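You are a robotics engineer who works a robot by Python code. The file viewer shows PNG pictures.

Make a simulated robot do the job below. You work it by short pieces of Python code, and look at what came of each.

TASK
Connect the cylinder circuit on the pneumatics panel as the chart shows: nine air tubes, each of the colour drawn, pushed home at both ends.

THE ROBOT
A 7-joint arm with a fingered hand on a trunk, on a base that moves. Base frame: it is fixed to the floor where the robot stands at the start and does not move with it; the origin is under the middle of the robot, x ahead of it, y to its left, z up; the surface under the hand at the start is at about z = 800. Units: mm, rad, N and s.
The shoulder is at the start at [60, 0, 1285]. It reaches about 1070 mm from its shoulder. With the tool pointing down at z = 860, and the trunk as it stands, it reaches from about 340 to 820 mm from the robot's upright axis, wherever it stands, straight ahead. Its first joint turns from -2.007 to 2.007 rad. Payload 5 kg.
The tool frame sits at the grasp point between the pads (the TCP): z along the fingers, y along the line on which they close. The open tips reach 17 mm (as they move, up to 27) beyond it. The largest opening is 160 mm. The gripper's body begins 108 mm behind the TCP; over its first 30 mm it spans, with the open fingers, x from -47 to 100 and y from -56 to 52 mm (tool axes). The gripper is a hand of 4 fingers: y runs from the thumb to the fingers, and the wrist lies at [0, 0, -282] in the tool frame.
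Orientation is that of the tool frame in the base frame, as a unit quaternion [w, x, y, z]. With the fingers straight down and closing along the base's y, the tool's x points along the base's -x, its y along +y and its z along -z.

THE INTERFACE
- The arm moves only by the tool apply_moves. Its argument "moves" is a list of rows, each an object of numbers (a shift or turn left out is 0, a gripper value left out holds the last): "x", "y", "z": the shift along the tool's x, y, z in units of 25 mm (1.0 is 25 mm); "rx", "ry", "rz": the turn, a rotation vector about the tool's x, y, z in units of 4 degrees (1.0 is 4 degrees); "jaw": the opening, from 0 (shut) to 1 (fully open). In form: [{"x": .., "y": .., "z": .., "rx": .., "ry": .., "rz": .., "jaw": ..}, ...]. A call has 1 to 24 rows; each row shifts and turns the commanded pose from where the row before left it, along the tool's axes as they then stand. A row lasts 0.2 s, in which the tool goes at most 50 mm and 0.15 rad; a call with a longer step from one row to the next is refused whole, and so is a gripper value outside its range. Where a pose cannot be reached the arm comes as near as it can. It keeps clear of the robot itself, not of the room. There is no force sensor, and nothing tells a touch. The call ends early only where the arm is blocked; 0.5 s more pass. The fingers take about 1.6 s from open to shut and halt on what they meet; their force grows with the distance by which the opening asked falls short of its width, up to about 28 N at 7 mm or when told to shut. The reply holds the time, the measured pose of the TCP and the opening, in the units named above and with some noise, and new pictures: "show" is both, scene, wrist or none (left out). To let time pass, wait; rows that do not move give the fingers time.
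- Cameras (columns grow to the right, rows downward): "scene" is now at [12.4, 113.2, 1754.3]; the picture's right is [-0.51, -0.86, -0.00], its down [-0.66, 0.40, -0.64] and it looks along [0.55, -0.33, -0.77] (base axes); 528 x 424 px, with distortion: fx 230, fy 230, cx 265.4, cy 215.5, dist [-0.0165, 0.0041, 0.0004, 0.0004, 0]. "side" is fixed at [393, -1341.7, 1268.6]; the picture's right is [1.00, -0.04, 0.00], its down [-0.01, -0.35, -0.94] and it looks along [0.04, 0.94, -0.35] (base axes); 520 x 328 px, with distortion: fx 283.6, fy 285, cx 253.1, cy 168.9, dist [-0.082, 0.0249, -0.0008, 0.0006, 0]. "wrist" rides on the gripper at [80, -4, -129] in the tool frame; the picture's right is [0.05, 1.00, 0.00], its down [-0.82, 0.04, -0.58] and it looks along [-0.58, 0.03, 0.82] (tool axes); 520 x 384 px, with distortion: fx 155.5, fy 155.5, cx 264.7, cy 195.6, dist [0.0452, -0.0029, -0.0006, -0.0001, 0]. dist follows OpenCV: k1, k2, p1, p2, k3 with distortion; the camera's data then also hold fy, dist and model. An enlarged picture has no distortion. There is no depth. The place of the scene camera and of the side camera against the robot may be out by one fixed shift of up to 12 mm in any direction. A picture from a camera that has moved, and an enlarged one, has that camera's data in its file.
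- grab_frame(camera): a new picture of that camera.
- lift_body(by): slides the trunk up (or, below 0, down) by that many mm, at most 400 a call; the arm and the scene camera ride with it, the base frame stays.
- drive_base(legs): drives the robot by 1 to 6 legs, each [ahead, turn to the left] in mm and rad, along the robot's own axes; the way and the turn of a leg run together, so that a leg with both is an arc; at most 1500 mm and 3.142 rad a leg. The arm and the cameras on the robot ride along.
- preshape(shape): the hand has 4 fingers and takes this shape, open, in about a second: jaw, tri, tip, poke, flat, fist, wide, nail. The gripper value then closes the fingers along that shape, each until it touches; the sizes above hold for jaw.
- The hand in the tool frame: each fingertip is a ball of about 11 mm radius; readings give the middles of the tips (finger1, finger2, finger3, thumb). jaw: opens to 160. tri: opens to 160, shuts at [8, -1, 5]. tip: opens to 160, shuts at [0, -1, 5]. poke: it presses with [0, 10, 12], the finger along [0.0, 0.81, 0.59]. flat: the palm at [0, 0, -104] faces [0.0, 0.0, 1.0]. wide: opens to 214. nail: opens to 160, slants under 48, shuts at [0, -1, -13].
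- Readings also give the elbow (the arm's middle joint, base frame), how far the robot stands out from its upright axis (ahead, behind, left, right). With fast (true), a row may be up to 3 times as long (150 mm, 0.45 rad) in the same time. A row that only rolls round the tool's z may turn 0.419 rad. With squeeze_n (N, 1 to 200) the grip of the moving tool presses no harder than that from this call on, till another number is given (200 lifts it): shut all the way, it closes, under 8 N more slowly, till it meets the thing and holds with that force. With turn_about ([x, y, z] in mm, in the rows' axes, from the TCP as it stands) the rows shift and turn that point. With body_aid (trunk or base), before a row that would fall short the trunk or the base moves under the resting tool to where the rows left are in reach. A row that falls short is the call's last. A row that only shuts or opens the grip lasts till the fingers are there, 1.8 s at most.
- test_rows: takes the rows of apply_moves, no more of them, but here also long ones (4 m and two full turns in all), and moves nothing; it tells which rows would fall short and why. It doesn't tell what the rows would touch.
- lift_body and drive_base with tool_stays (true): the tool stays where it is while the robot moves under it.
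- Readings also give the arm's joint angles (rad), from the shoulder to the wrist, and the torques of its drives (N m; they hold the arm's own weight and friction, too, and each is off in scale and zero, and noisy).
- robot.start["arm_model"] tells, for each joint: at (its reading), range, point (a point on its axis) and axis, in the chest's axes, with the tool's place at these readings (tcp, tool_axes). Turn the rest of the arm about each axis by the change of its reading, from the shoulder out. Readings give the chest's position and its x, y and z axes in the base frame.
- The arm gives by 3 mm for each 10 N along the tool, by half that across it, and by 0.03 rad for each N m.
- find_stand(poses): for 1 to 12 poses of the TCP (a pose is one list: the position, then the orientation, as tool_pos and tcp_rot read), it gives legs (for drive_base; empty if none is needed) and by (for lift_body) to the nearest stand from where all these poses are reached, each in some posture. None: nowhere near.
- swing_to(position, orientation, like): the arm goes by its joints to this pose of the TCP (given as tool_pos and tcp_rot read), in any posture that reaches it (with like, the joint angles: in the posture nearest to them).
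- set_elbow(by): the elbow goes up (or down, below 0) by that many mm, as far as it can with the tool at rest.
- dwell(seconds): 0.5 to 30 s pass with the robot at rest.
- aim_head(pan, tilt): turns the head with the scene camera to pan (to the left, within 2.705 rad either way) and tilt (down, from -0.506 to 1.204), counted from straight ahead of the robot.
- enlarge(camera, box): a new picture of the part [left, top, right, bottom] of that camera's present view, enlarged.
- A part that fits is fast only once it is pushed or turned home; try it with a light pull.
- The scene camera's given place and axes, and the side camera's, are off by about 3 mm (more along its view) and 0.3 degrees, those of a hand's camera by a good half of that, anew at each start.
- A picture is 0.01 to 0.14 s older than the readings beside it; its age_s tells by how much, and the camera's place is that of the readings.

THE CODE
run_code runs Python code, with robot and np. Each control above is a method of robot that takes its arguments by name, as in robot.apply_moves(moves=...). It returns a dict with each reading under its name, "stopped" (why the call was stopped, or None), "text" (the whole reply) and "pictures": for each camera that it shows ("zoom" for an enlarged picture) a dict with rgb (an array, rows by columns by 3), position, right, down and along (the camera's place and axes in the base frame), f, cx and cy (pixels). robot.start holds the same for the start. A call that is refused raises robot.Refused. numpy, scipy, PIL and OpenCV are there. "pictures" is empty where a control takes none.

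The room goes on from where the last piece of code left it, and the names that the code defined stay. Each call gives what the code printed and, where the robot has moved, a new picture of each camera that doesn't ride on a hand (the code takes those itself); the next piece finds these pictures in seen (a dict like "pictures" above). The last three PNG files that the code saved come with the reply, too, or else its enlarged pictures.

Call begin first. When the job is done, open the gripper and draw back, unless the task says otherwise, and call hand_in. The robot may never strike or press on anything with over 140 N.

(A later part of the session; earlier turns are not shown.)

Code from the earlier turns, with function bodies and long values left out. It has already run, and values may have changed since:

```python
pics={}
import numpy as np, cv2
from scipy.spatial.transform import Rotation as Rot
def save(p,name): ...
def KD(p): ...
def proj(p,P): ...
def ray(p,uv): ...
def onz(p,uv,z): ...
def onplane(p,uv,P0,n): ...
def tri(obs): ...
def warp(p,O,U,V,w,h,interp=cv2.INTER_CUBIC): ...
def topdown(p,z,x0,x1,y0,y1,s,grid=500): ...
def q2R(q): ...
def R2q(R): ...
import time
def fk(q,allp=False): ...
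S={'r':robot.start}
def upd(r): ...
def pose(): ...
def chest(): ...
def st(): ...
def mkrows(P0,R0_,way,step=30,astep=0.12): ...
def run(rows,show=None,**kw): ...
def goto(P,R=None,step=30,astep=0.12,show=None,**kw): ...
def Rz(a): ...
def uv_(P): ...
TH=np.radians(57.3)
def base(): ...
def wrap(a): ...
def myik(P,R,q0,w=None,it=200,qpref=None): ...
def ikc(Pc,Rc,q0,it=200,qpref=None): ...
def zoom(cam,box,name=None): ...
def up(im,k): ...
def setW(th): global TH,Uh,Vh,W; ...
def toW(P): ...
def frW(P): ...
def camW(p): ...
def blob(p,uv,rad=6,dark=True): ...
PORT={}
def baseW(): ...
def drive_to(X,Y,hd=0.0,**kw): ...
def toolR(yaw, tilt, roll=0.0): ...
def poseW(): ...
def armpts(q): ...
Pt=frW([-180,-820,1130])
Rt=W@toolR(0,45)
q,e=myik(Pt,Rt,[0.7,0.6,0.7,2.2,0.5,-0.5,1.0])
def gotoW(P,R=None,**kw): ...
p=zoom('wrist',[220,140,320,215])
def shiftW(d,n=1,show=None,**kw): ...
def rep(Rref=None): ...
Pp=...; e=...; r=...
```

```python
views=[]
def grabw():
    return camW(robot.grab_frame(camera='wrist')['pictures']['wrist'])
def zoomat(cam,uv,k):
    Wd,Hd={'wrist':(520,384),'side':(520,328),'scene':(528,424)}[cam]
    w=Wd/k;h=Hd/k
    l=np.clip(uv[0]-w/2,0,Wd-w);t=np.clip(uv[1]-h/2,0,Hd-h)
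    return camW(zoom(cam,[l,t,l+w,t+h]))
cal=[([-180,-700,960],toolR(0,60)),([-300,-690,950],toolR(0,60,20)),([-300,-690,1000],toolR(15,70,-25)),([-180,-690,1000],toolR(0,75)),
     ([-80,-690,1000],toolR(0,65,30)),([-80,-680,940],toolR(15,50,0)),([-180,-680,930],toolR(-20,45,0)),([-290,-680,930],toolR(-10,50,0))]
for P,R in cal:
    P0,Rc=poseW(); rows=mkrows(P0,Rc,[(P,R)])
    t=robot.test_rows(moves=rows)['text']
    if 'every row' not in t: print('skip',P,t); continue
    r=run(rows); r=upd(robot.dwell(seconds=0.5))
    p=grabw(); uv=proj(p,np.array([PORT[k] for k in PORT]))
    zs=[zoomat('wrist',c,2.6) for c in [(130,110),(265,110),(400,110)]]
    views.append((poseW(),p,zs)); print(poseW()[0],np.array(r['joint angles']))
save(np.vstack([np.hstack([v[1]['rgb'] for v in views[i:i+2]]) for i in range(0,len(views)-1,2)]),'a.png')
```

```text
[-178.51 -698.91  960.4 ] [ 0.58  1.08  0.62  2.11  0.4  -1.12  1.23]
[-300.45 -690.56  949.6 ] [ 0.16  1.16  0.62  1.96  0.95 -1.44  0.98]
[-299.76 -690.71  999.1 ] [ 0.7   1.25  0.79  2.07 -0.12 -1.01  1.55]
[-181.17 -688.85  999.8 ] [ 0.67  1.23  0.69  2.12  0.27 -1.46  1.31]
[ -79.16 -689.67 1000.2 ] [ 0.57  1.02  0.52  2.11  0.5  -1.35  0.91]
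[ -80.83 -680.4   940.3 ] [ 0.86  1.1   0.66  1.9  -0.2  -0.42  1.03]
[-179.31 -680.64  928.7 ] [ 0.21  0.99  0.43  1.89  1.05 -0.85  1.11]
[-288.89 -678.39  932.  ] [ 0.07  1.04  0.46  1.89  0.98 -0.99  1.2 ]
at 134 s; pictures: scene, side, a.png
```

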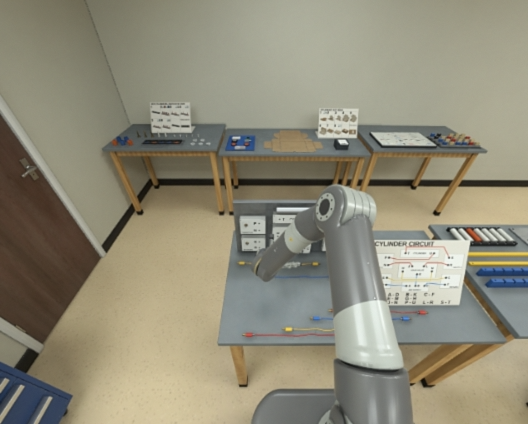

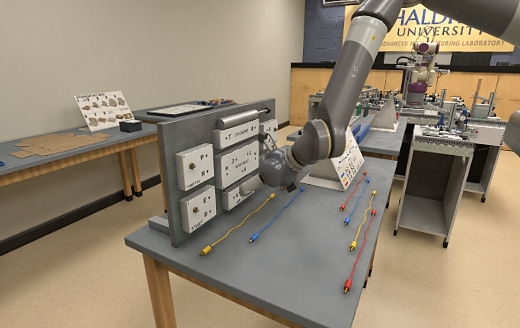

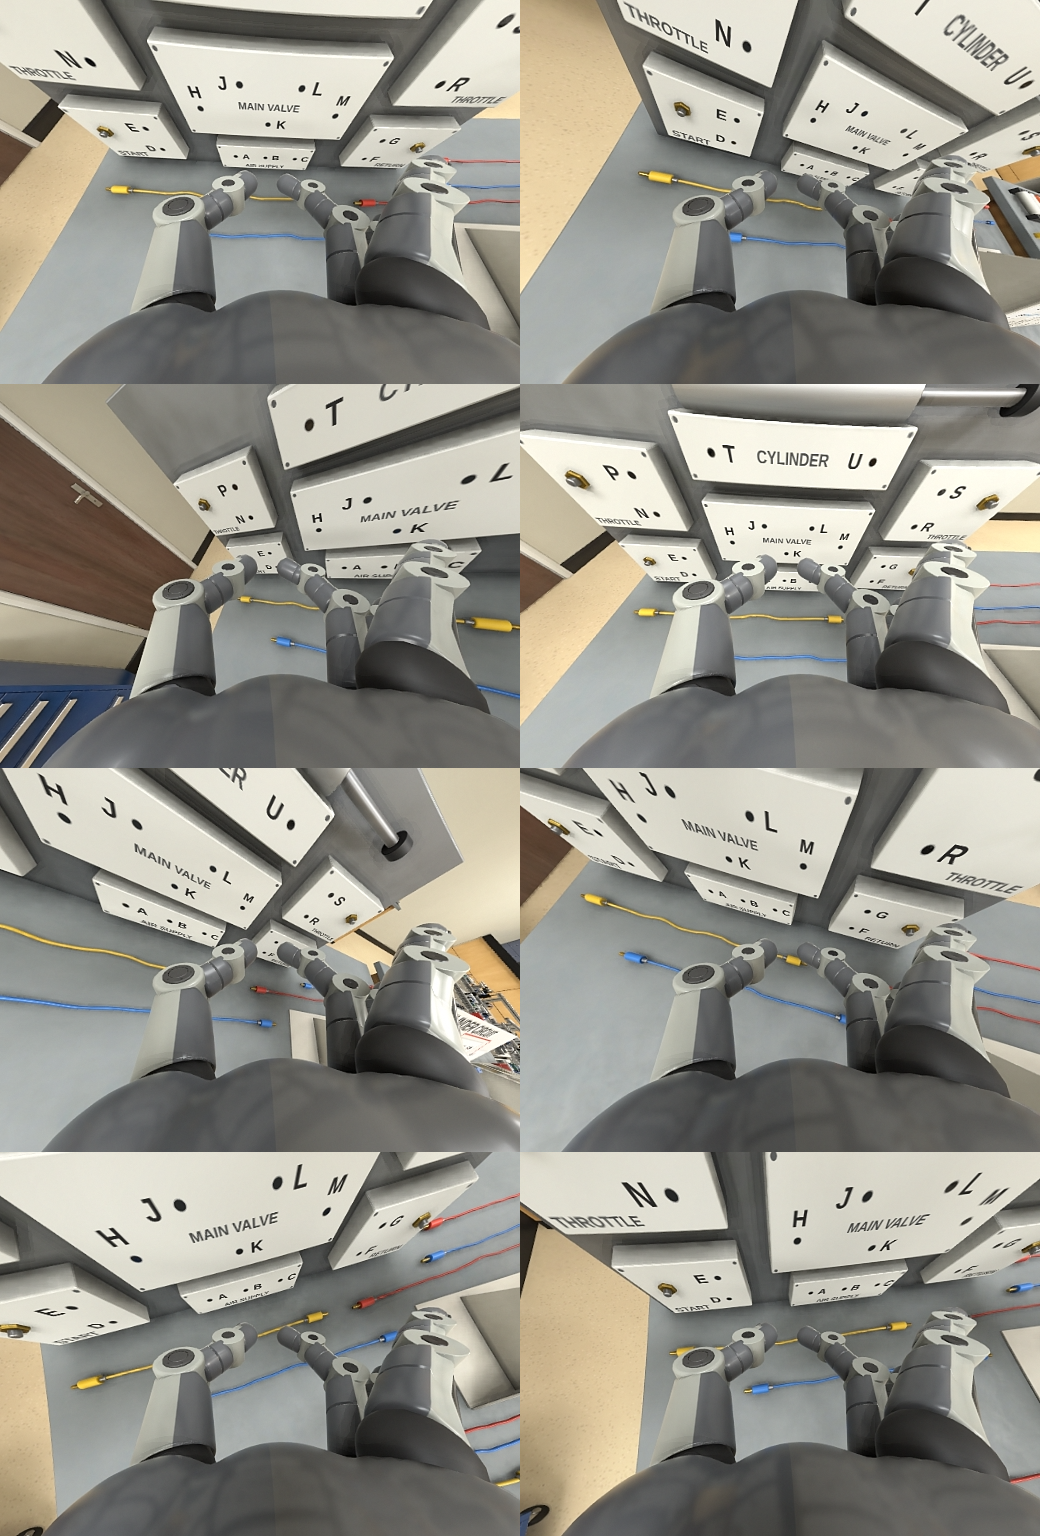

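```python
from scipy.optimize import least_squares
def findport(p,X,rad=14,s=0.2):
    n=int(2*rad/s)
    H,Wd=p['rgb'].shape[:2]
    uv=proj(p,X+np.array([[-rad,0,-rad],[rad,0,-rad],[-rad,0,rad],[rad,0,rad]])*0.6)
    if (uv<0).any() or (uv[:,0]>Wd-1).any() or (uv[:,1]>H-1).any(): return None
    O=X+np.array([-rad,0,rad])
    im=warp(p,O,[s,0,0],[0,0,-s],n,n); g=cv2.cvtColor(im,cv2.COLOR_RGB2GRAY).astype(float)
    hi=np.percentile(g,70); lo=np.percentile(g,1.5)
    if hi-lo<50: return None
    m=(g<(hi+lo)/2).astype(np.uint8); N,lab,stt,cen=cv2.connectedComponentsWithStats(m)
    best=None
    for i in range(1,N):
        x,y,w,h,a=stt[i]
        if x==0 or y==0 or x+w>=n or y+h>=n: continue
        d=2*np.sqrt(a/np.pi)*s
        if 4.5<d<9.5 and 0.72<w/h<1.4 and a/(w*h)>0.68:
            e=np.linalg.norm(cen[i]-n/2)
            if best is None or e<best[0]: best=(e,cen[i],d)
    if best is None: return None
    Xp=O+np.array([best[1][0]*s,0,-best[1][1]*s])
    return proj(p,Xp),Xp,best[2]
def fixcam(p,x):
    q=dict(p); Rm=np.array([p['right'],p['down'],p['along']]); U,_,Vt=np.linalg.svd(Rm); Rm=U@Vt
    q['position']=p['position']+x[:3]@Rm
    R2=Rot.from_rotvec(x[3:6]).as_matrix()@Rm
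    q['right'],q['down'],q['along']=R2
    return q
keys=list(PORT)
def collect(xc):
    obs=[]
    for vi,(ps,p,zs) in enumerate(views):
        for z in zs:
            for k in keys:
                f=findport(fixcam(z,xc),PORT[k])
                if f: obs.append((vi,z,k,f[0],f[2]))
    return obs
xc=np.zeros(6)
for it in range(2):
    obs=collect(xc); print(len(obs),np.median([o[4] for o in obs]))
    def res(x):
        Pp=x[6:].reshape(-1,3); out=[]
        cams={id(z):fixcam(z,x[:6]) for v in views for z in v[2]}
        for vi,z,k,uv,d in obs: out.append(proj(cams[id(z)],Pp[keys.index(k)])-uv)
        return np.r_[np.concatenate(out),(Pp-np.array([PORT[k] for k in keys])).ravel()*0.003]
    s=least_squares(res,np.r_[xc,np.concatenate([PORT[k] for k in keys])],loss='soft_l1',f_scale=0.5)
    xc=s.x[:6]
    for i,k in enumerate(keys): PORT[k]=s.x[6+3*i:9+3*i]
    e=s.fun[:2*len(obs)].reshape(-1,2); print('rms',np.sqrt((e**2).mean()),np.median(np.abs(e)),xc[:3],np.degrees(xc[3:]))
for k in keys: print(k,PORT[k],sum(o[2]==k for o in obs))
for vi in range(len(views)): print(vi,e[[o[0]==vi for o in obs]].mean(0),e[[o[0]==vi for o in obs]].std(0))
Pm=np.array(list(PORT.values())); co=np.linalg.lstsq(np.c_[Pm[:,0],Pm[:,2]-950,np.ones(18)],Pm[:,1],rcond=None)[0]; print(co*[1000,1000,1])
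```

```text
59 7.41303033521175
rms 0.6048262875162604 0.2758262272154326 [-0.78 -0.94  1.09] [ 0.43 -0.02 -0.1 ]
84 7.226913796433994
rms 0.7586237326239844 0.24596314974674272 [-0.76  0.62  0.88] [ 0.34  0.17 -0.1 ]
T [-265.76 -583.46 1061.13] 2
U [ -94.03 -585.72 1061.54] 3
P [-356.64 -591.83 1036.2 ] 2
N [-355.71 -593.31  993.03] 3
E [-360.92 -584.38  919.21] 0
D [-361.29 -584.93  876.06] 0
J [-214.41 -587.88  982.  ] 6
L [-144.6  -587.55  981.82] 6
H [-267.6  -588.19  950.01] 11
M [ -91.48 -587.    949.7 ] 10
K [-179.63 -587.78  931.83] 12
A [-236.58 -583.13  866.7 ] 0
B [-181.59 -582.42  866.08] 0
C [-124.84 -587.59  857.48] 8
S [   2.12 -584.32 1033.66] 3
R [   0.49 -586.34  989.85] 6
G [   0.67 -586.28  909.22] 7
F [   0.59 -586.34  865.06] 5
0 [-1.52  0.34] [1.2  0.35]
1 [-0.02 -0.31] [0.16 0.32]
2 [-0.02 -0.99] [0.44 0.21]
3 [-0.    0.53] [0.28 0.34]
4 [ 0.26 -0.29] [0.23 0.24]
5 [-0.03  0.26] [0.07 0.19]
6 [ 0.03 -1.55] [0.21 0.61]
7 [0.26 0.77] [0.12 0.44]
[   5.31  -10.82 -585.61]
at 134 s; pictures: none, as the robot has not moved
```

```python
for k in 'EDAB': PORT[k]=PORT[k]+[1.5,-5.5,-7.5]
for k in 'PN': PORT[k]=np.array([-359,-589.5,PORT[k][2]-1.5])
for it in range(2):
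    obs=collect(xc); print(len(obs),np.median([o[4] for o in obs]))
    nv=len(views)
    def unpack(x):
        xz=x[9:45].reshape(-1,2); Pp=np.c_[xz[:,0],x[6]+x[7]*(xz[:,0]+180)+x[8]*(xz[:,1]-950),xz[:,1]]
        return Pp,x[45:].reshape(nv,6)
    def res(x):
        Pp,dv=unpack(x); out=[]
        cams={id(z):fixcam(z,x[:6]+dv[i]) for i,v in enumerate(views) for z in v[2]}
        for vi,z,k,uv,d in obs: out.append((proj(cams[id(z)],Pp[keys.index(k)])-uv)/0.3)
        return np.r_[np.concatenate(out),(dv/[.3,.3,.3,.001,.001,.001]).ravel(),x[:6]/[2,2,2,.003,.003,.003],x[8]/0.0005]
    x0=np.r_[xc,-588,0.008,0,np.concatenate([PORT[k][[0,2]] for k in keys]),np.zeros(6*nv)]
    s=least_squares(res,x0,loss='soft_l1',x_scale='jac')
    xc=s.x[:6]; Pp,dv=unpack(s.x)
    for i,k in enumerate(keys): PORT[k]=Pp[i]
    e=s.fun[:2*len(obs)].reshape(-1,2)*0.3; print('rms',np.sqrt((e**2).mean()),np.median(np.abs(e)),xc[:3],np.degrees(xc[3:]),s.x[6],np.degrees(s.x[7:9]))
for k in keys: print(k,PORT[k],sum(o[2]==k for o in obs))
print(np.c_[dv[:,:3],np.degrees(dv[:,3:])])
```

```text
118 7.253292906567122
rms 0.058700169390278376 0.04073082397876249 [-1.71  0.11  1.54] [ 0.17  0.05 -0.12] -586.6879395163139 [0.31 0.  ]
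117 7.232197487466758
rms 0.05713495266704999 0.03781991156756703 [-1.73  0.15  1.56] [ 0.16  0.05 -0.13] -586.7147759242213 [0.3 0. ]
T [-264.84 -587.15 1061.93] 2
U [ -94.99 -586.26 1061.84] 3
P [-359.96 -587.65 1034.97] 2
N [-360.09 -587.66  989.96] 3
E [-360.24 -587.66  909.94] 9
D [-360.36 -587.67  865.8 ] 7
J [-214.99 -586.9   981.96] 6
L [-145.05 -586.53  981.93] 6
H [-268.06 -587.18  949.95] 11
M [ -92.14 -586.25  949.94] 10
K [-180.09 -586.72  931.89] 12
A [-235.23 -587.01  857.88] 8
B [-180.23 -586.72  857.88] 9
C [-125.29 -586.43  858.01] 8
S [  -0.18 -585.76 1034.81] 3
R [  -0.21 -585.77  989.87] 6
G [  -0.33 -585.77  909.97] 7
F [  -0.4  -585.78  866.02] 5
[[-0.37 -0.37  1.38  0.    0.05 -0.02]
 [ 0.11 -0.1   0.61 -0.02 -0.04 -0.  ]
 [-0.11  0.   -0.13  0.01 -0.    0.02]
 [-0.07  0.71 -0.16  0.04  0.01 -0.02]
 [ 0.22  0.03 -0.34 -0.    0.   -0.02]
 [ 0.07 -0.01  0.08 -0.02 -0.01 -0.07]
 [ 0.   -0.34 -0.18 -0.02  0.02  0.08]
 [ 0.03  0.45  0.03  0.03 -0.02  0.03]]
at 134 s; pictures: none, as the robot has not moved
```

```python
Pb={k:frW(PORT[k]) for k in keys}
setW(TH+s.x[7])
PORT={k:toW(Pb[k]) for k in keys}
YF=np.mean([PORT[k][1] for k in keys]); XC=np.mean([PORT[k][0] for k in keys]); print(np.degrees(TH),YF,XC)
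nom=dict(T=(-85,1062),U=(85,1062),P=(-180,1035),N=(-180,990),E=(-180,910),D=(-180,866),J=(-35,982),L=(35,982),H=(-88,950),M=(88,950),K=(0,932),A=(-55,858),B=(0,858),C=(55,858),S=(180,1035),R=(180,990),G=(180,910),F=(180,866))
PORT={k:np.array([XC+nom[k][0],YF,nom[k][1]-0.1]) for k in keys}
CAL={'wrist':xc.copy(),'side':np.zeros(6),'scene':np.zeros(6)}
def cam(p,name): return fixcam(camW(p),CAL[name])
r=gotoW([-180,-760,1150],toolR(0,45))
z=[zoom('side',[170,125,270,215]),zoom('side',[220,105,290,190]),zoom('side',[180,135,255,205])]
def calib(name,ps,prior=[7,7,7,.005,.005,.005],x0=None):
    x=CAL[name].copy() if x0 is None else x0
    for it in range(2):
        ob=[]
        for p in ps:
            c=fixcam(camW(p),x)
            for k in keys:
                f=findport(c,PORT[k],rad=14 if it else 22)
                if f: ob.append((p,k,f[0]))
        def res(x): return np.r_[np.concatenate([(proj(fixcam(camW(p),x),PORT[k])-uv)/0.3 for p,k,uv in ob]),x/prior]
        s=least_squares(res,x,loss='soft_l1',x_scale='jac'); x=s.x
        print(name,len(ob),np.sqrt((s.fun[:-6]**2).mean())*0.3,x[:3],np.degrees(x[3:]))
    return x
CAL['side']=calib('side',z)
save(up(z[0],2),'a.png')
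CAL['scene']=calib('scene',[pics['panel1']])
```

```text
57.60106613411218 -585.760874895327 -183.229707588436
side 42 0.10007998950096571 [  2.07   6.71 -11.32] [-0.16 -0.02 -0.11]
side 44 0.09870440371204216 [  2.09   6.65 -11.37] [-0.16 -0.02 -0.11]
scene 16 0.03634342030882988 [-5.43  9.05  2.36] [ 0.16 -0.28  0.26]
scene 18 0.031909759656816375 [-5.78  8.95  2.52] [ 0.16 -0.29  0.26]
at 136 s; pictures: scene, side, a.png
```

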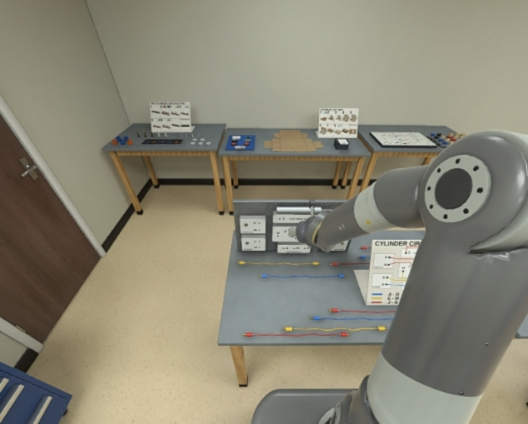

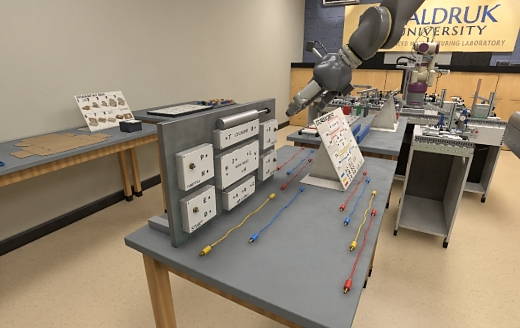

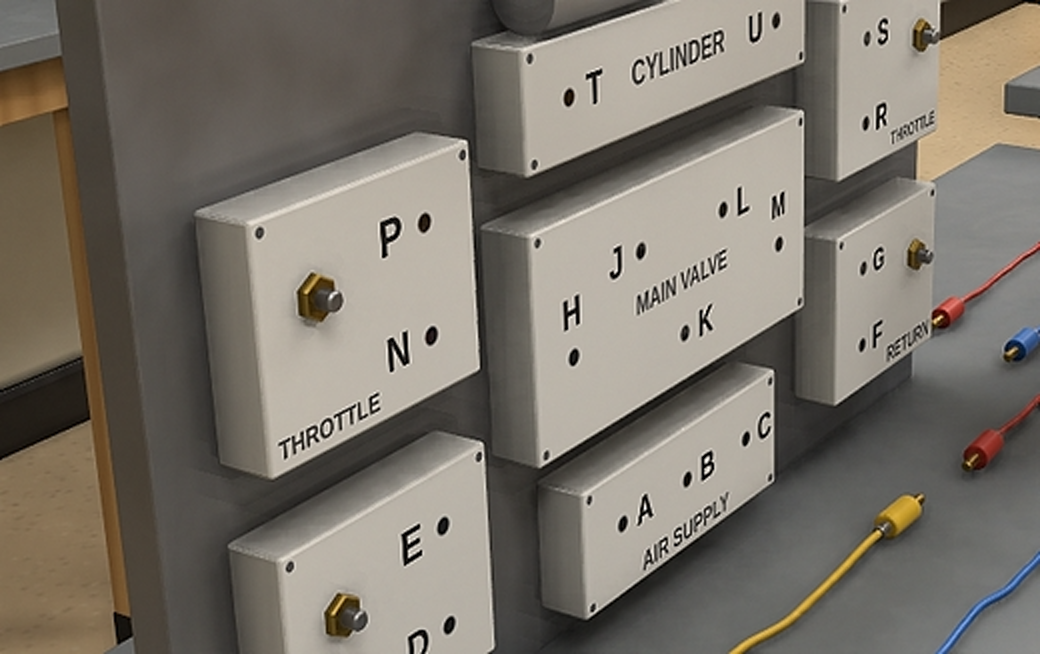

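```python
c1=cam(pics['chart1'],'scene')
bl=onz(c1,(42/2,755/2),800); br=onz(c1,(943/2,745/2),800); print(bl,br)
tl=onplane(c1,(75/2,124/2),bl,np.array([1.,0,0])); tr=onplane(c1,(1019/2,119/2),br,np.array([1.,0,0])); print(tl,tr)
t1=cam(pics['tab1'],'scene'); print(onz(t1,(555/2,419/2),802), onz(t1,(30/2,688/2),800), onz(t1,(124/2,356/2),800),onz(t1,(540/2,353/2),800))
sp=cam(pics['sp1'],'side'); print(tri([(sp,(362/2,309/2)),(cam(pics['panel1'],'scene'),(139/2,385/2))]))
HS=[(0,-22,4,11),(0,-36,-12,14),(0,-56,-30,17),(0,-52,-70,17),(0,-40,-108,17),(0,20,5,11),(0,36,-10,14),(0,54,-35,16),(0,46,-70,16)]
for sx in (30,-30): HS+=[(sx,123,-14,11),(sx,108,-32,14),(sx,90,-52,16),(sx,62,-82,16),(sx,40,-108,16)]
for sx in (-20,20):
    for sy in (-25,22): HS+=[(sx,sy,-135,32),(sx,sy,-160,30)]
HS+=[(82,-4,-129,24),(60,-4,-160,15),(0,0,-200,42),(0,0,-240,50),(0,0,-282,62)]
HS=np.array(HS,float)
def dbox(P,lo,hi):
    d=np.maximum(np.array(lo)-P,P-np.array(hi)); return np.linalg.norm(np.maximum(d,0),axis=1)+np.minimum(d.max(1),0)
CH=np.array([[bl[1]-3,800],[tl[1]-3,tl[2]+3],[tl[1]+6,tl[2]+3],[-680,800]])
def dchart(P):
    d2=np.array([-cv2.pointPolygonTest(CH.astype(np.float32),(float(p[1]),float(p[2])),True) for p in P])
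    dx=np.maximum(bl[0]-2-P[:,0],P[:,0]-br[0]-2)
    d=np.c_[d2,dx]; return np.linalg.norm(np.maximum(d,0),axis=1)+np.minimum(d.max(1),0)
PLUGGED=[]
def clear(P,R):
    C=P+HS[:,:3]@R.T; r=HS[:,3]
    out={}
    out['table']=C[:,2]-800-r
    out['panel']=np.minimum(dbox(C,[XC-288,YF,826],[XC+288,-540,1130]),dbox(C,[XC-302,YF+28,800],[XC+302,-540,1138]))-r
    out['nuts']=np.min([dbox(C,[XC+sx-10,YF-20,z-10],[XC+sx+10,YF,z+10]) for sx in (-243,243) for z in (888,1012)],axis=0)-r
    out['chart']=dchart(C)-r
    if PLUGGED: out['plugs']=np.min([dbox(C,PORT[k]+[-8,-40,-8],PORT[k]+[8,0,8]) for k in PLUGGED],axis=0)-r
    return {k:(round(float(v.min()),1),int(v.argmin())) for k,v in out.items()}
def pathclear(way,P0=None,R0_=None):
    if P0 is None: P0,R0_=poseW()
    best={}
    for P1,R1 in way:
        P1=np.array(P1,float); R1=R0_ if R1 is None else R1
        rv=Rot.from_matrix(R0_.T@R1).as_rotvec(); n=int(max(2,np.linalg.norm(P1-P0)/10,np.linalg.norm(rv)/0.05))
        for t in np.linspace(0,1,n+1)[1:]:
            for k,v in clear(P0+(P1-P0)*t,R0_@Rot.from_rotvec(rv*t).as_matrix()).items():
                if k not in best or v<best[k]: best[k]=v
        P0,R0_=P1,R1
    return best
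def go(way,step=30,astep=0.12,minc=8,show=None,test=True,**kw):
    c=pathclear(way)
    if min(v[0] for v in c.values())<minc: raise RuntimeError('clearance %s'%c)
    P0,Rc=poseW(); rows=mkrows(P0,Rc,way,step,astep)
    if test:
        t=robot.test_rows(moves=mkrows(P0,Rc,way,400,0.8)[:24])['text']
        if 'every row' not in t: raise RuntimeError(t)
    return run(rows,show,**kw)
way=[([-60,-780,1050],toolR(-45,45,5)),([30,-710,900],toolR(-90,45,5))]
print(pathclear(way))
r=go(way); st(); print(armpts(r['joint angles'])[3])
r=upd(robot.apply_moves(moves=[dict(jaw=0.22)]))
def zoomP(name,P,k):
    p=cam(robot.grab_frame(camera=name)['pictures'][name],name); uv=proj(p,np.array(P,float))
    Wd,Hd={'wrist':(520,384),'side':(520,328),'scene':(528,424)}[name]
    w=Wd/k;h=Hd/k
    l=np.clip(uv[0]-w/2,0,Wd-w);t=np.clip(uv[1]-h/2,0,Hd-h)
    return cam(zoom(name,[l,t,l+w,t+h]),name)
zw=zoomP('wrist',[42,-707,808],5); zs=zoomP('side',[42,-707,850],4)
save(up(zw,2),'a.png'); save(up(zs,2),'b.png')
save(topdown(zw,808,0,90,-740,-680,0.1,10),'c.png')
```

```text
[ 115.   -869.34  800.  ] [ 537.13 -870.05  800.  ]
[ 115.   -718.95 1062.58] [ 537.13 -719.37 1061.33]
[ 114.1  -680.31  802.  ] [ -520.12 -1026.19   800.  ] [-483.19 -559.08  800.  ] [ 117.38 -560.51  800.  ]
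(array([-424.57, -592.03, 1024.47]), [array([0.4, 0.4]), array([-0.1, -0.4])])
{'table': (84.3, 0), 'panel': (44.9, 31), 'nuts': (47.7, 2), 'chart': (67.8, 9)}
{'time': 139.2, 'tool_pos': [614.2, -353.2, 902.7], 'tcp_rot': [-0.148, 0.802, 0.459, 0.354], 'width': 18.6, 'joint angles': [0.103, 1.25, 0.157, 1.18, 2.409, -1.323, 1.011], 'robot x, y, heading': [1100.2, -909.7, 2.568], 'chest position': [1101.2, -911.6, 1285.5], 'elbow': [747.3, -645.8, 1371.1]}
[-144.66 -980.45 1370.51]
at 140 s; pictures: scene, side, a.png, b.png, c.png
```

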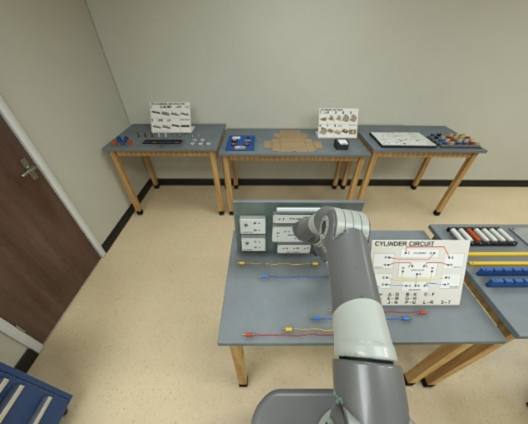

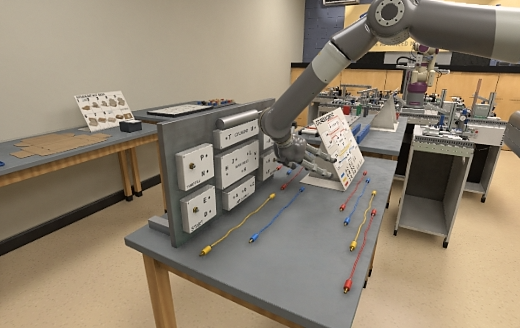

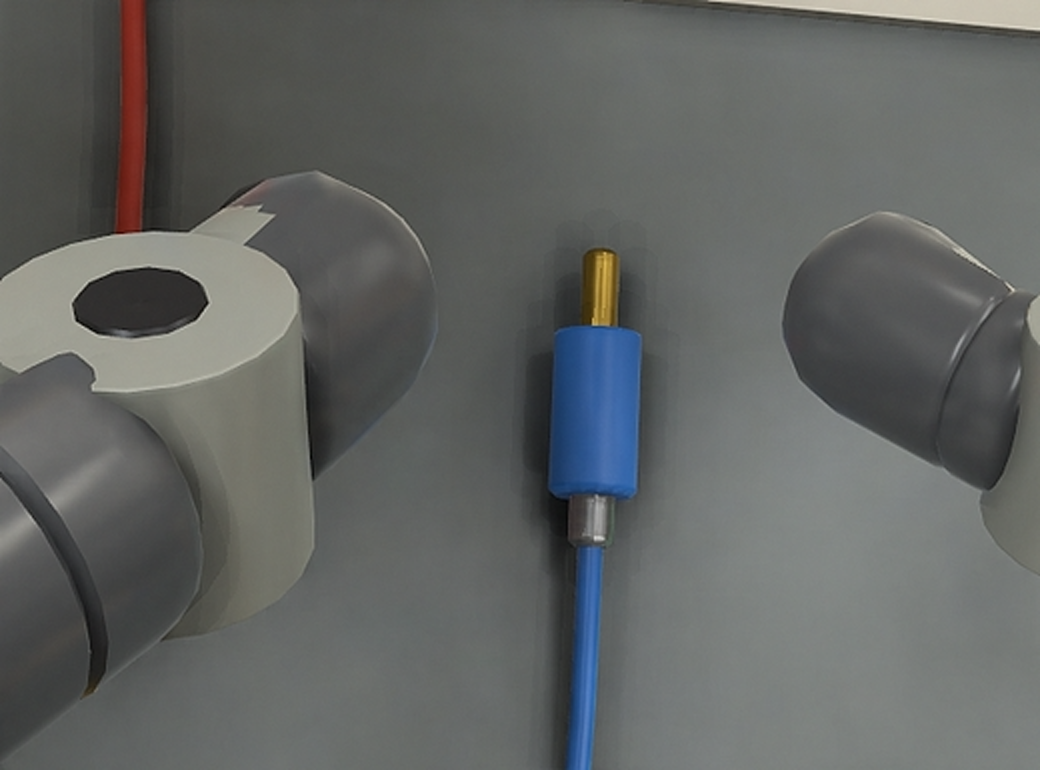

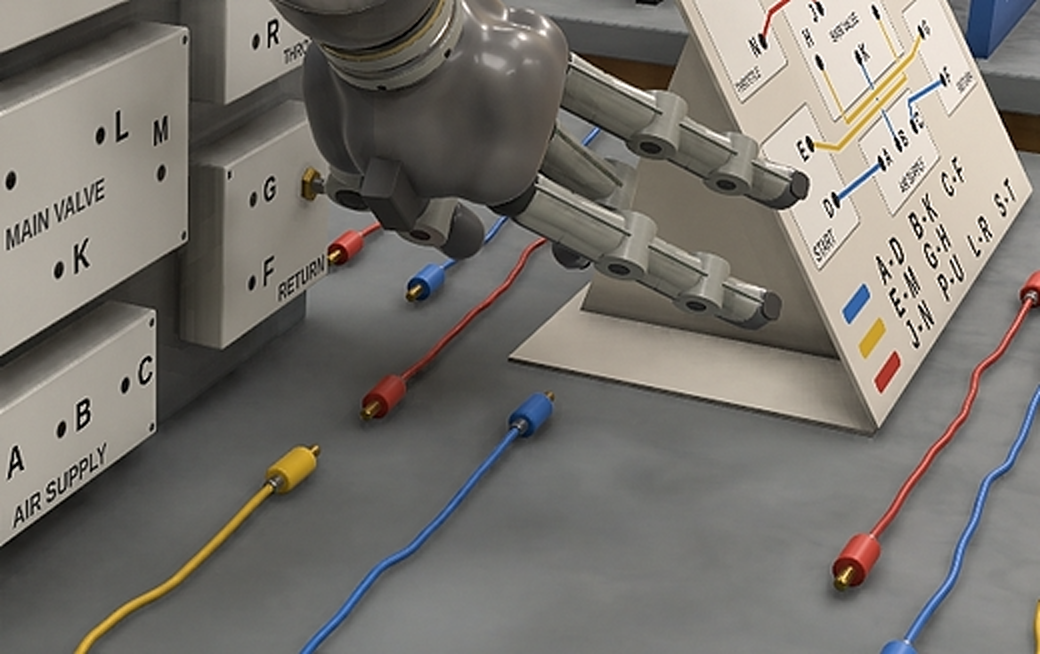

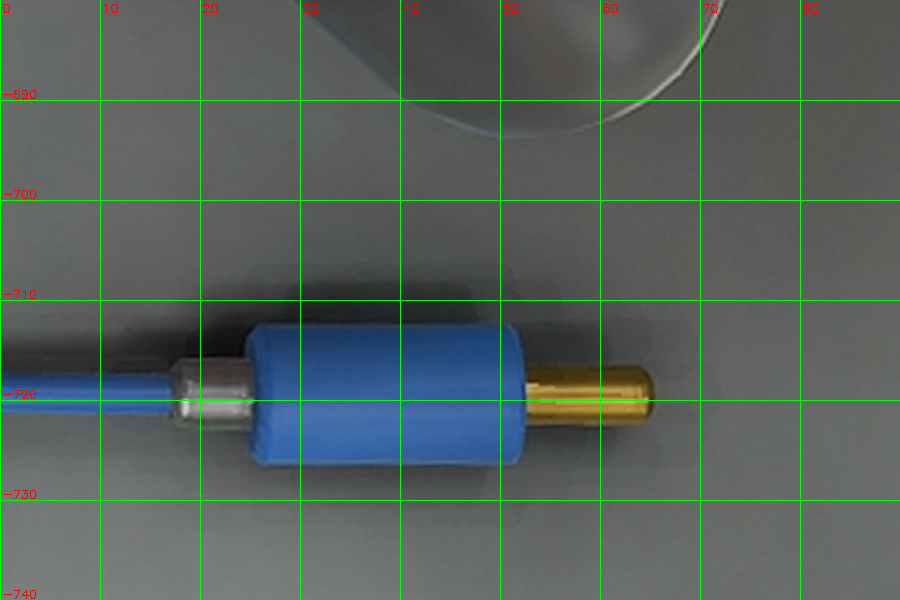

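```python
def rcyl(s,rho,s0,s1,r,e):
    a=np.abs(s-(s0+s1)/2)-((s1-s0)/2-e); b=rho-(r-e)
    return np.hypot(np.maximum(a,0),np.maximum(b,0))+np.minimum(np.maximum(a,b),0)-e
GEO=dict(Lp=14.,Lb=26.,rb=7.,rp=3.)
def raysdf(c,D,tip,a,G=None):
    G=G or GEO
    m=tip-a*20; t0=D@(m-c); T=t0[:,None]+np.arange(-26,26.1,0.4)[None]
    X=c+D[:,None,:]*T[...,None]-tip; s=X@a; rho=np.sqrt(np.maximum((X*X).sum(-1)-s*s,0))
    return np.minimum(rcyl(s,rho,-G['Lp']-G['Lb'],-G['Lp'],G['rb'],1.0),rcyl(s,rho,-G['Lp']-5,0,G['rp'],1.3)).min(1)
def colmask(p,col):
    im=cv2.GaussianBlur(np.ascontiguousarray(p['rgb']),(0,0),0.7).astype(np.float32); R_,G_,B_=im[...,0],im[...,1],im[...,2]
    mx=im.max(-1)+25
    gold=((np.minimum(R_,G_*1.25)-B_)/mx>0.27)&(G_>0.55*R_)&(R_>=G_*0.98)
    if col=='b': body=(B_-R_)/mx>0.27
    elif col=='r': body=((R_-G_)/mx>0.27)&(G_<0.62*R_)
    else: body=gold
    m=(gold|body).astype(np.uint8)
    return cv2.morphologyEx(m,cv2.MORPH_CLOSE,np.ones((3,3)))
def fingerspheres():
    P,R=poseW(); ft=np.array(S['r']['fingertips']); out=[]
    for f,sg in ((ft[1],1),(ft[3],-1)):
        for dy,dz,r in ((0,0,11.5),(7,-7,12.5),(15,-15,16),(25,-27,16),(34,-38,19)):
            out.append((P+R@(f+[0,sg*dy,dz]),r))
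    return out
def axis_(yaw,pitch): return np.array([-np.sin(yaw)*np.cos(pitch),np.cos(yaw)*np.cos(pitch),np.sin(pitch)])
def angs(a): return np.arctan2(-a[0],a[1]),np.arcsin(np.clip(a[2],-1,1))
def fitplug(ps,col,tip,a,occ=(),flat=False,gates=(7,3,1.2,0.7),name=None,freeG=False,ymax=None):
    data=[]
    for p in ps:
        m=colmask(p,col); m2=cv2.resize(m*255,None,fx=2,fy=2,interpolation=cv2.INTER_LINEAR)>127
        cs,_=cv2.findContours(m2.astype(np.uint8),cv2.RETR_EXTERNAL,cv2.CHAIN_APPROX_NONE)
        cs=[c for c in cs if len(c)>30]
        if not cs: continue
        pts=(np.concatenate(cs)[:,0,:]-0.5)/2; H,Wd=m.shape
        pts=pts[(pts[:,0]>1)&(pts[:,1]>1)&(pts[:,0]<Wd-2)&(pts[:,1]<H-2)]
        c,D=ray(p,pts); mid=tip-a*20
        k=np.linalg.norm(np.cross(D,mid-c),axis=1)<34
        for Cc,r in occ:
            k&=~((np.linalg.norm(np.cross(D,Cc-c),axis=1)<r)&(D@(Cc-c)<D@(mid-c)+12))
        pts,D=pts[k],D[k]; sk=max(1,len(pts)//220); data.append((p,c,D[::sk],pts[::sk]))
    x=np.r_[tip,angs(a),14,26,7,3.]; xi=x.copy()
    def G_(x): return dict(Lp=x[5],Lb=x[6],rb=x[7],rp=x[8]) if freeG else GEO
    for g in gates:
        sel=[np.abs(raysdf(c,D,x[:3],axis_(*x[3:5]),G_(x)))<g for p,c,D,pts in data]
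        def res(y):
            y=np.r_[y,xi[len(y):]]
            a_=axis_(*y[3:5]); out=[raysdf(c,D[k],y[:3],a_,G_(y)) for (p,c,D,pts),k in zip(data,sel)]
            out.append((y-xi)*np.array([.02,.02,.02,.5,.5,.02,.02,.02,.02]))
            if flat: out.append(np.array([(y[2]-807)*5,y[4]*150]))
            return np.concatenate(out)
        n=9 if freeG else 5
        s=least_squares(res,x[:n],loss='soft_l1',f_scale=max(g/5,0.15),x_scale=[1,1,1,.04,.04,1,1,1,1][:n],diff_step=None,max_nfev=40); x[:n]=s.x
    tip=x[:3].copy();a=axis_(*x[3:5]); info=[]
    ims=[]
    for (p,c,D,pts) in data:
        d=raysdf(c,D,tip,a,G_(x)); k=np.abs(d)<gates[-1]; info.append((int(k.sum()),len(k),round(float(np.sqrt((d[k]**2).mean())),2) if k.any() else None))
        uv=proj(p,tip-a*18); sc=p['f']/np.linalg.norm(tip-c); h=36*sc; K=260/h
        M=np.array([[K,0,260-K*uv[0]],[0,K,260-K*uv[1]]]); im=cv2.warpAffine(np.ascontiguousarray(p['rgb']),M,(520,520),flags=cv2.INTER_CUBIC)
        tf=lambda u:tuple(int(round(v)) for v in M@np.r_[u,1])
        for u,kk in zip(pts,k): cv2.circle(im,tf(u),1,(0,255,0) if kk else (255,0,255),-1)
        cv2.line(im,tf(proj(p,tip)),tf(proj(p,tip-40*a)),(255,255,255),1)
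        for sft in (0,14,40): cv2.drawMarker(im,tf(proj(p,tip-sft*a)),(0,255,255),cv2.MARKER_CROSS,9,1)
        ims.append(im)
    S['fitim']=np.hstack(ims) if ims else None
    if name and ims: save(S['fitim'],name)
    if freeG: print(x[5:])
    return tip,a,info
zs6=zoomP('side',[45,-719,807],6)
t0=time.time()
tip,a,info=fitplug([zw,zs6],'b',np.array([65,-719,807.]),np.array([1.,0,0]),name='a.png',freeG=True); print(tip,a,info,time.time()-t0)
tip,a,info=fitplug([zw],'b',np.array([62,-722,807.]),np.array([1.,0,0]),flat=True); print(tip,a,info)
```

```text
[13.32 25.89  6.95  2.82]
[  65.25 -719.67  806.81] [ 1.   -0.    0.01] [(215, 258, 0.2), (181, 411, 0.32)] 9.879788875579834
[  65.46 -719.55  807.  ] [ 1. -0. -0.] [(214, 271, 0.21)]
at 140 s; pictures: a.png
```

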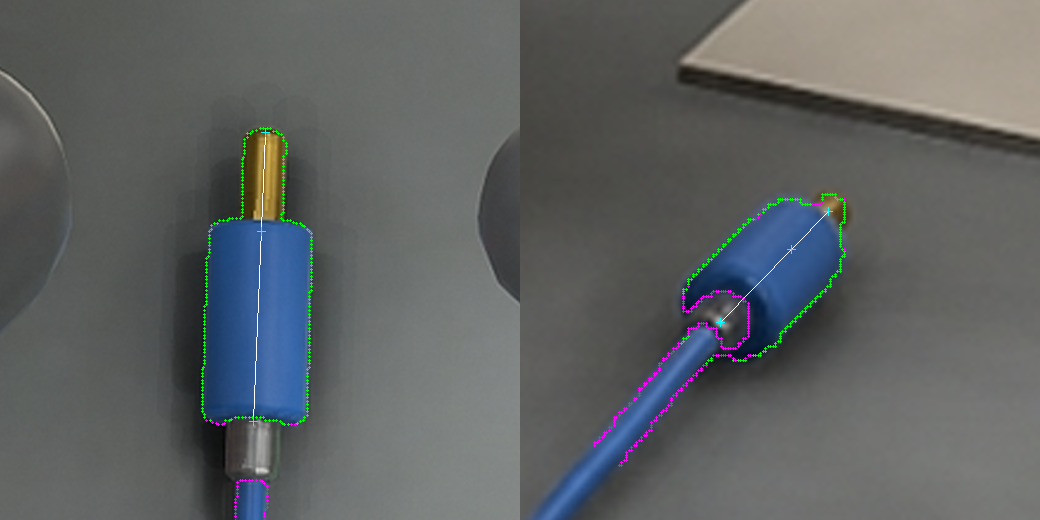

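```python
GEO.update(Lp=13.7,rp=2.9)
def raysdf(c,D,tip,a,G=None):
    G=G or GEO
    m=tip-a*20; t0=D@(m-c); o=c+D*t0[:,None]-tip
    da=D@a; ext=min(26,8+21*np.abs(da).max()); T=np.linspace(-ext,ext,int(ext*3)|1)[None]
    s=(o@a)[:,None]+da[:,None]*T
    r2=(o*o).sum(1)[:,None]+2*(o*D).sum(1)[:,None]*T+T*T
    rho=np.sqrt(np.maximum(r2-s*s,0))
    return np.minimum(rcyl(s,rho,-G['Lp']-G['Lb'],-G['Lp'],G['rb'],1.0),rcyl(s,rho,-G['Lp']-5,0,G['rp'],1.3)).min(1)
PINCH=np.array([0,-1.3,4.4])
def grasp_pose(tip,a,tilt=48,roll=4,back=31.5,zc=811.8,dyaw=0):
    yaw=np.degrees(angs(a)[0])+dyaw; R=toolR(yaw,tilt,roll)
    c=tip-a*back; c=np.array([c[0],c[1],zc+(c[2]-807)])
    return c-R@PINCH,R
def settle(P,R,tol=0.6,n=4,rot=False,**kw):
    # nudge the command till the reading is near P
    for i in range(n):
        P0,Rc=poseW(); d=np.array(P)-P0
        if np.abs(d).max()<tol: break
        shiftW(d*0.7,**kw)
    return poseW()[0]-P
Pg,Rg=grasp_pose(tip,a); print(Pg,clear(Pg,Rg))
r=upd(robot.apply_moves(moves=[dict(jaw=0.18)]))
r=go([(Pg+[0,0,25],Rg)]); print(poseW()[0]-Pg,rep(Rg)[1])
zw=zoomP('wrist',tip-a*20,5); tip,a,info=fitplug([zw],'b',tip,a,flat=True,gates=(3,1,0.6)); print(tip,a,info)
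Pg,Rg=grasp_pose(tip,a)
r=go([(Pg+[0,0,2],Rg)],step=8,minc=-2); print(poseW()[0]-Pg,rep(Rg)[1])
print(settle(Pg,Rg))
zw=zoomP('wrist',tip-a*20,5); zs=zoomP('side',tip-a*20,6)
save(up(zw,2),'a.png'); save(up(zs,2),'b.png')
```

```text
[  30.69 -720.56  814.84] {'table': (-0.5, 14), 'panel': (59.2, 31), 'nuts': (68.0, 2), 'chart': (61.9, 9)}
[ 0.12 -1.54 23.66] [-0.2  -0.28 -0.36]
[  66.24 -719.34  806.99] [ 1. -0. -0.] [(205, 264, 0.13)]
[-1.23 -1.02  5.18] [-0.23 -0.25 -0.3 ]
[-1.04  0.17  3.78]
at 145 s; pictures: scene, side, a.png, b.png
```

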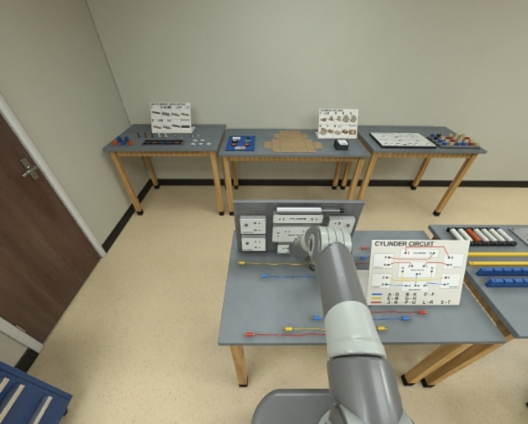

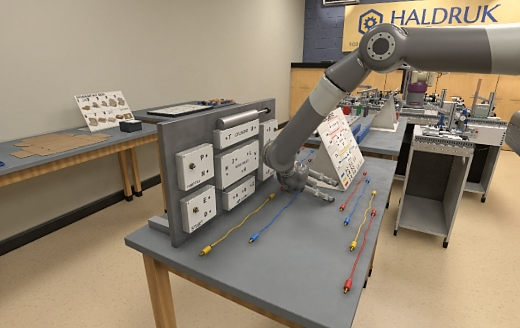

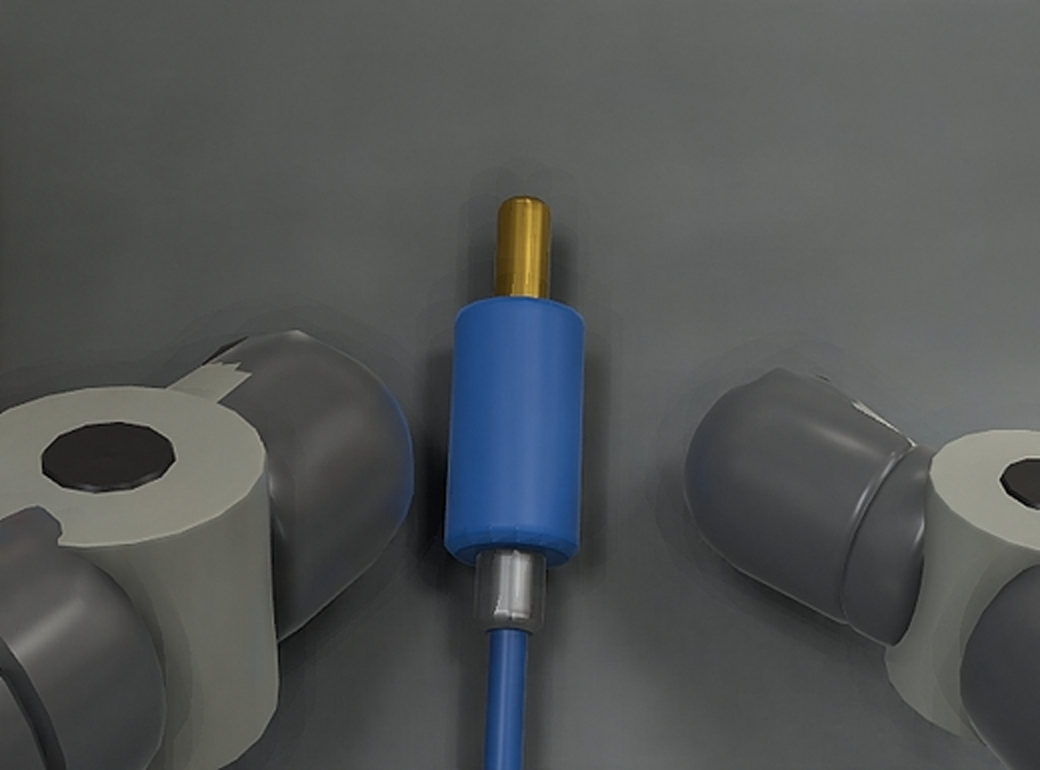

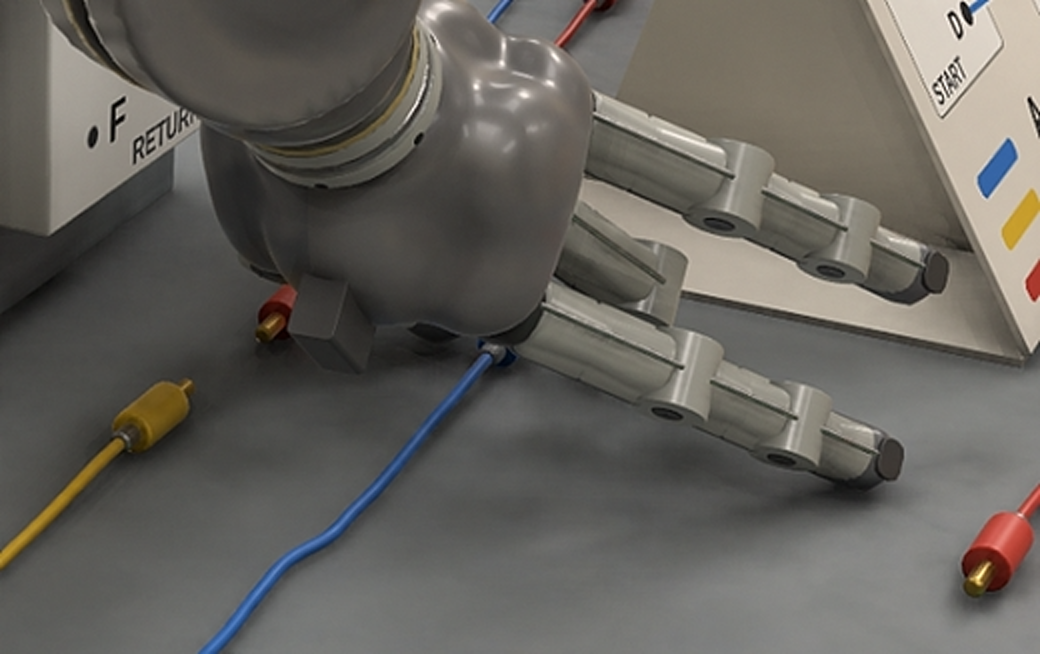

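```python
def tipsW():
    P,R=poseW(); return P+np.array(S['r']['fingertips'])@R.T
print(S['r']['fingertips'],S['r']['width'],S['r']['joint torques']); print(tipsW()[:,2],rep(Rg))
for i in range(7):
    r=shiftW([0,0,2]); print(poseW()[0]-Pg,rep(Rg)[1],tipsW()[:,2],r['width'],r['joint torques'])
    if poseW()[0][2]-Pg[2]>6.5: break
```

```text
[[30.0, 124.7, -15.0], [-0.2, 26.2, 6.1], [-29.9, 126.5, -16.1], [0.3, -24.6, 3.9]] 28.4 [1.74, -18.8, 0.23, -4.79, 0.89, 2.13, -0.36]
[856.43 815.57 812.32 815.18] (array([  30.43, -720.2 ,  818.6 ]), array([ 1.5 , -0.64,  0.43]))
[-0.78 -0.61  3.78] [ 1.32 -0.54  0.35] [856.81 815.64 812.61 815.76] 30.3 [1.57, -20.48, 0.0, -5.36, 0.45, 1.7, -0.28]
[ 0.37 -0.36  4.98] [ 1.23 -0.49  0.31] [858.2  816.88 811.41 815.92] 29.5 [0.91, -22.58, 0.1, -7.13, -0.1, 1.35, -0.33]
[ 0.69 -0.51  5.18] [ 1.   -0.37  0.31] [858.87 817.17 812.16 816.23] 29.5 [2.02, -23.89, -1.83, -6.66, -0.07, 0.79, -0.28]
[ 0.67 -0.28  3.48] [ 0.77 -0.36  0.21] [857.67 815.58 810.97 813.85] 29.9 [1.25, -26.97, -1.32, -8.12, -0.39, 0.35, -0.19]
[ 0.72 -0.73  3.68] [ 0.4  -0.28  0.15] [858.63 815.94 812.   813.86] 30.5 [0.15, -28.15, -1.44, -7.72, -0.62, -0.45, -0.12]
[ 0.7  -0.15  3.98] [ 0.31 -0.23  0.11] [859.12 816.28 812.52 813.78] 29.4 [0.42, -32.65, -1.85, -9.11, -0.88, -1.24, -0.17]
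[ 0.7  -1.45  6.68] [ 0.09 -0.11  0.12] [862.28 819.08 815.77 816.36] 30.1 [-0.45, -33.04, -1.78, -9.76, -0.97, -1.43, -0.04]
at 149 s; pictures: scene, side
```

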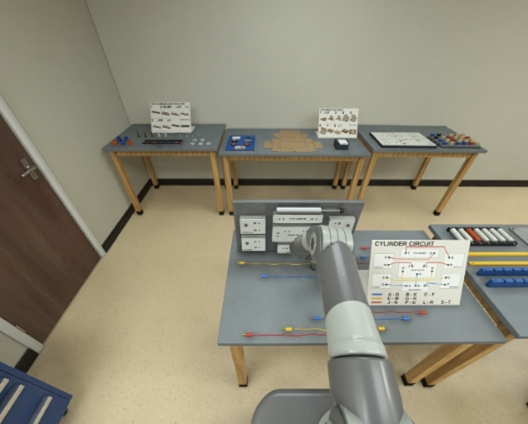

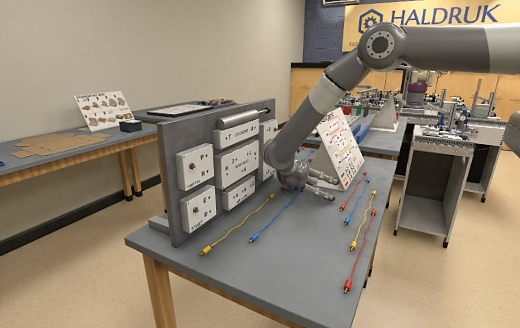

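```python
Pg,Rg=grasp_pose(tip,a,tilt=48,roll=3.2,zc=814.2)
r=go([(Pg+[0,0.5,0],Rg)],step=8,minc=-2,test=False); print(poseW()[0]-Pg,rep(Rg)[1],tipsW()[:,2],r['joint torques'])
r=upd(robot.apply_moves(moves=[dict(jaw=0)])); print(r['width'],r['fingertips'],tipsW()[:,2],r['joint torques']); print(r['text'][:300])
zw=zoomP('wrist',tip-a*20,5); 
r=shiftW([0,0,32],4); print(r['width'],r['fingertips'])
zw2=zoomP('wrist',poseW()[0],5); zs=zoomP('side',poseW()[0],6)
save(np.hstack([zw['rgb'],zw2['rgb']]),'a.png'); save(up(zs,2),'b.png')
```

```text
[ 1.78 -0.13  2.89] [ 0.03 -0.35  0.06] [859.32 817.35 812.64 815.75] [-1.62, -30.47, 0.26, -7.51, -0.33, -0.46, -0.14]
4.6 [[29.8, 114.3, -5.7], [-0.4, 7.8, 4.2], [-29.8, 111.6, -3.9], [0.2, -8.3, 1.9]] [854.85 819.75 809.15 820.81] [0.61, -24.11, 1.89, -4.71, 0.57, 0.87, 0.12]
time: 151.9
tool_pos: [624.2, -355.6, 822.4]
tcp_rot: [-0.174, 0.794, 0.45, 0.37]
width: 4.6
shape: tip
fingertips: [[29.8, 114.3, -5.7], [-0.4, 7.8, 4.2], [-29.8, 111.6, -3.9], [0.2, -8.3, 1.9]]
joint angles: [0.054, 1.419, 0.096, 1.1, 2.332, -1.26, 1.115]
joint torques: [0.61, -24.11, 1.89, -4.71,
0.0 [[30.3, 112.3, -4.9], [-0.2, 7.9, 6.2], [-30.1, 115.8, -6.5], [0.6, -9.7, 3.5]]
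at 153 s; pictures: scene, side, a.png, b.png
```

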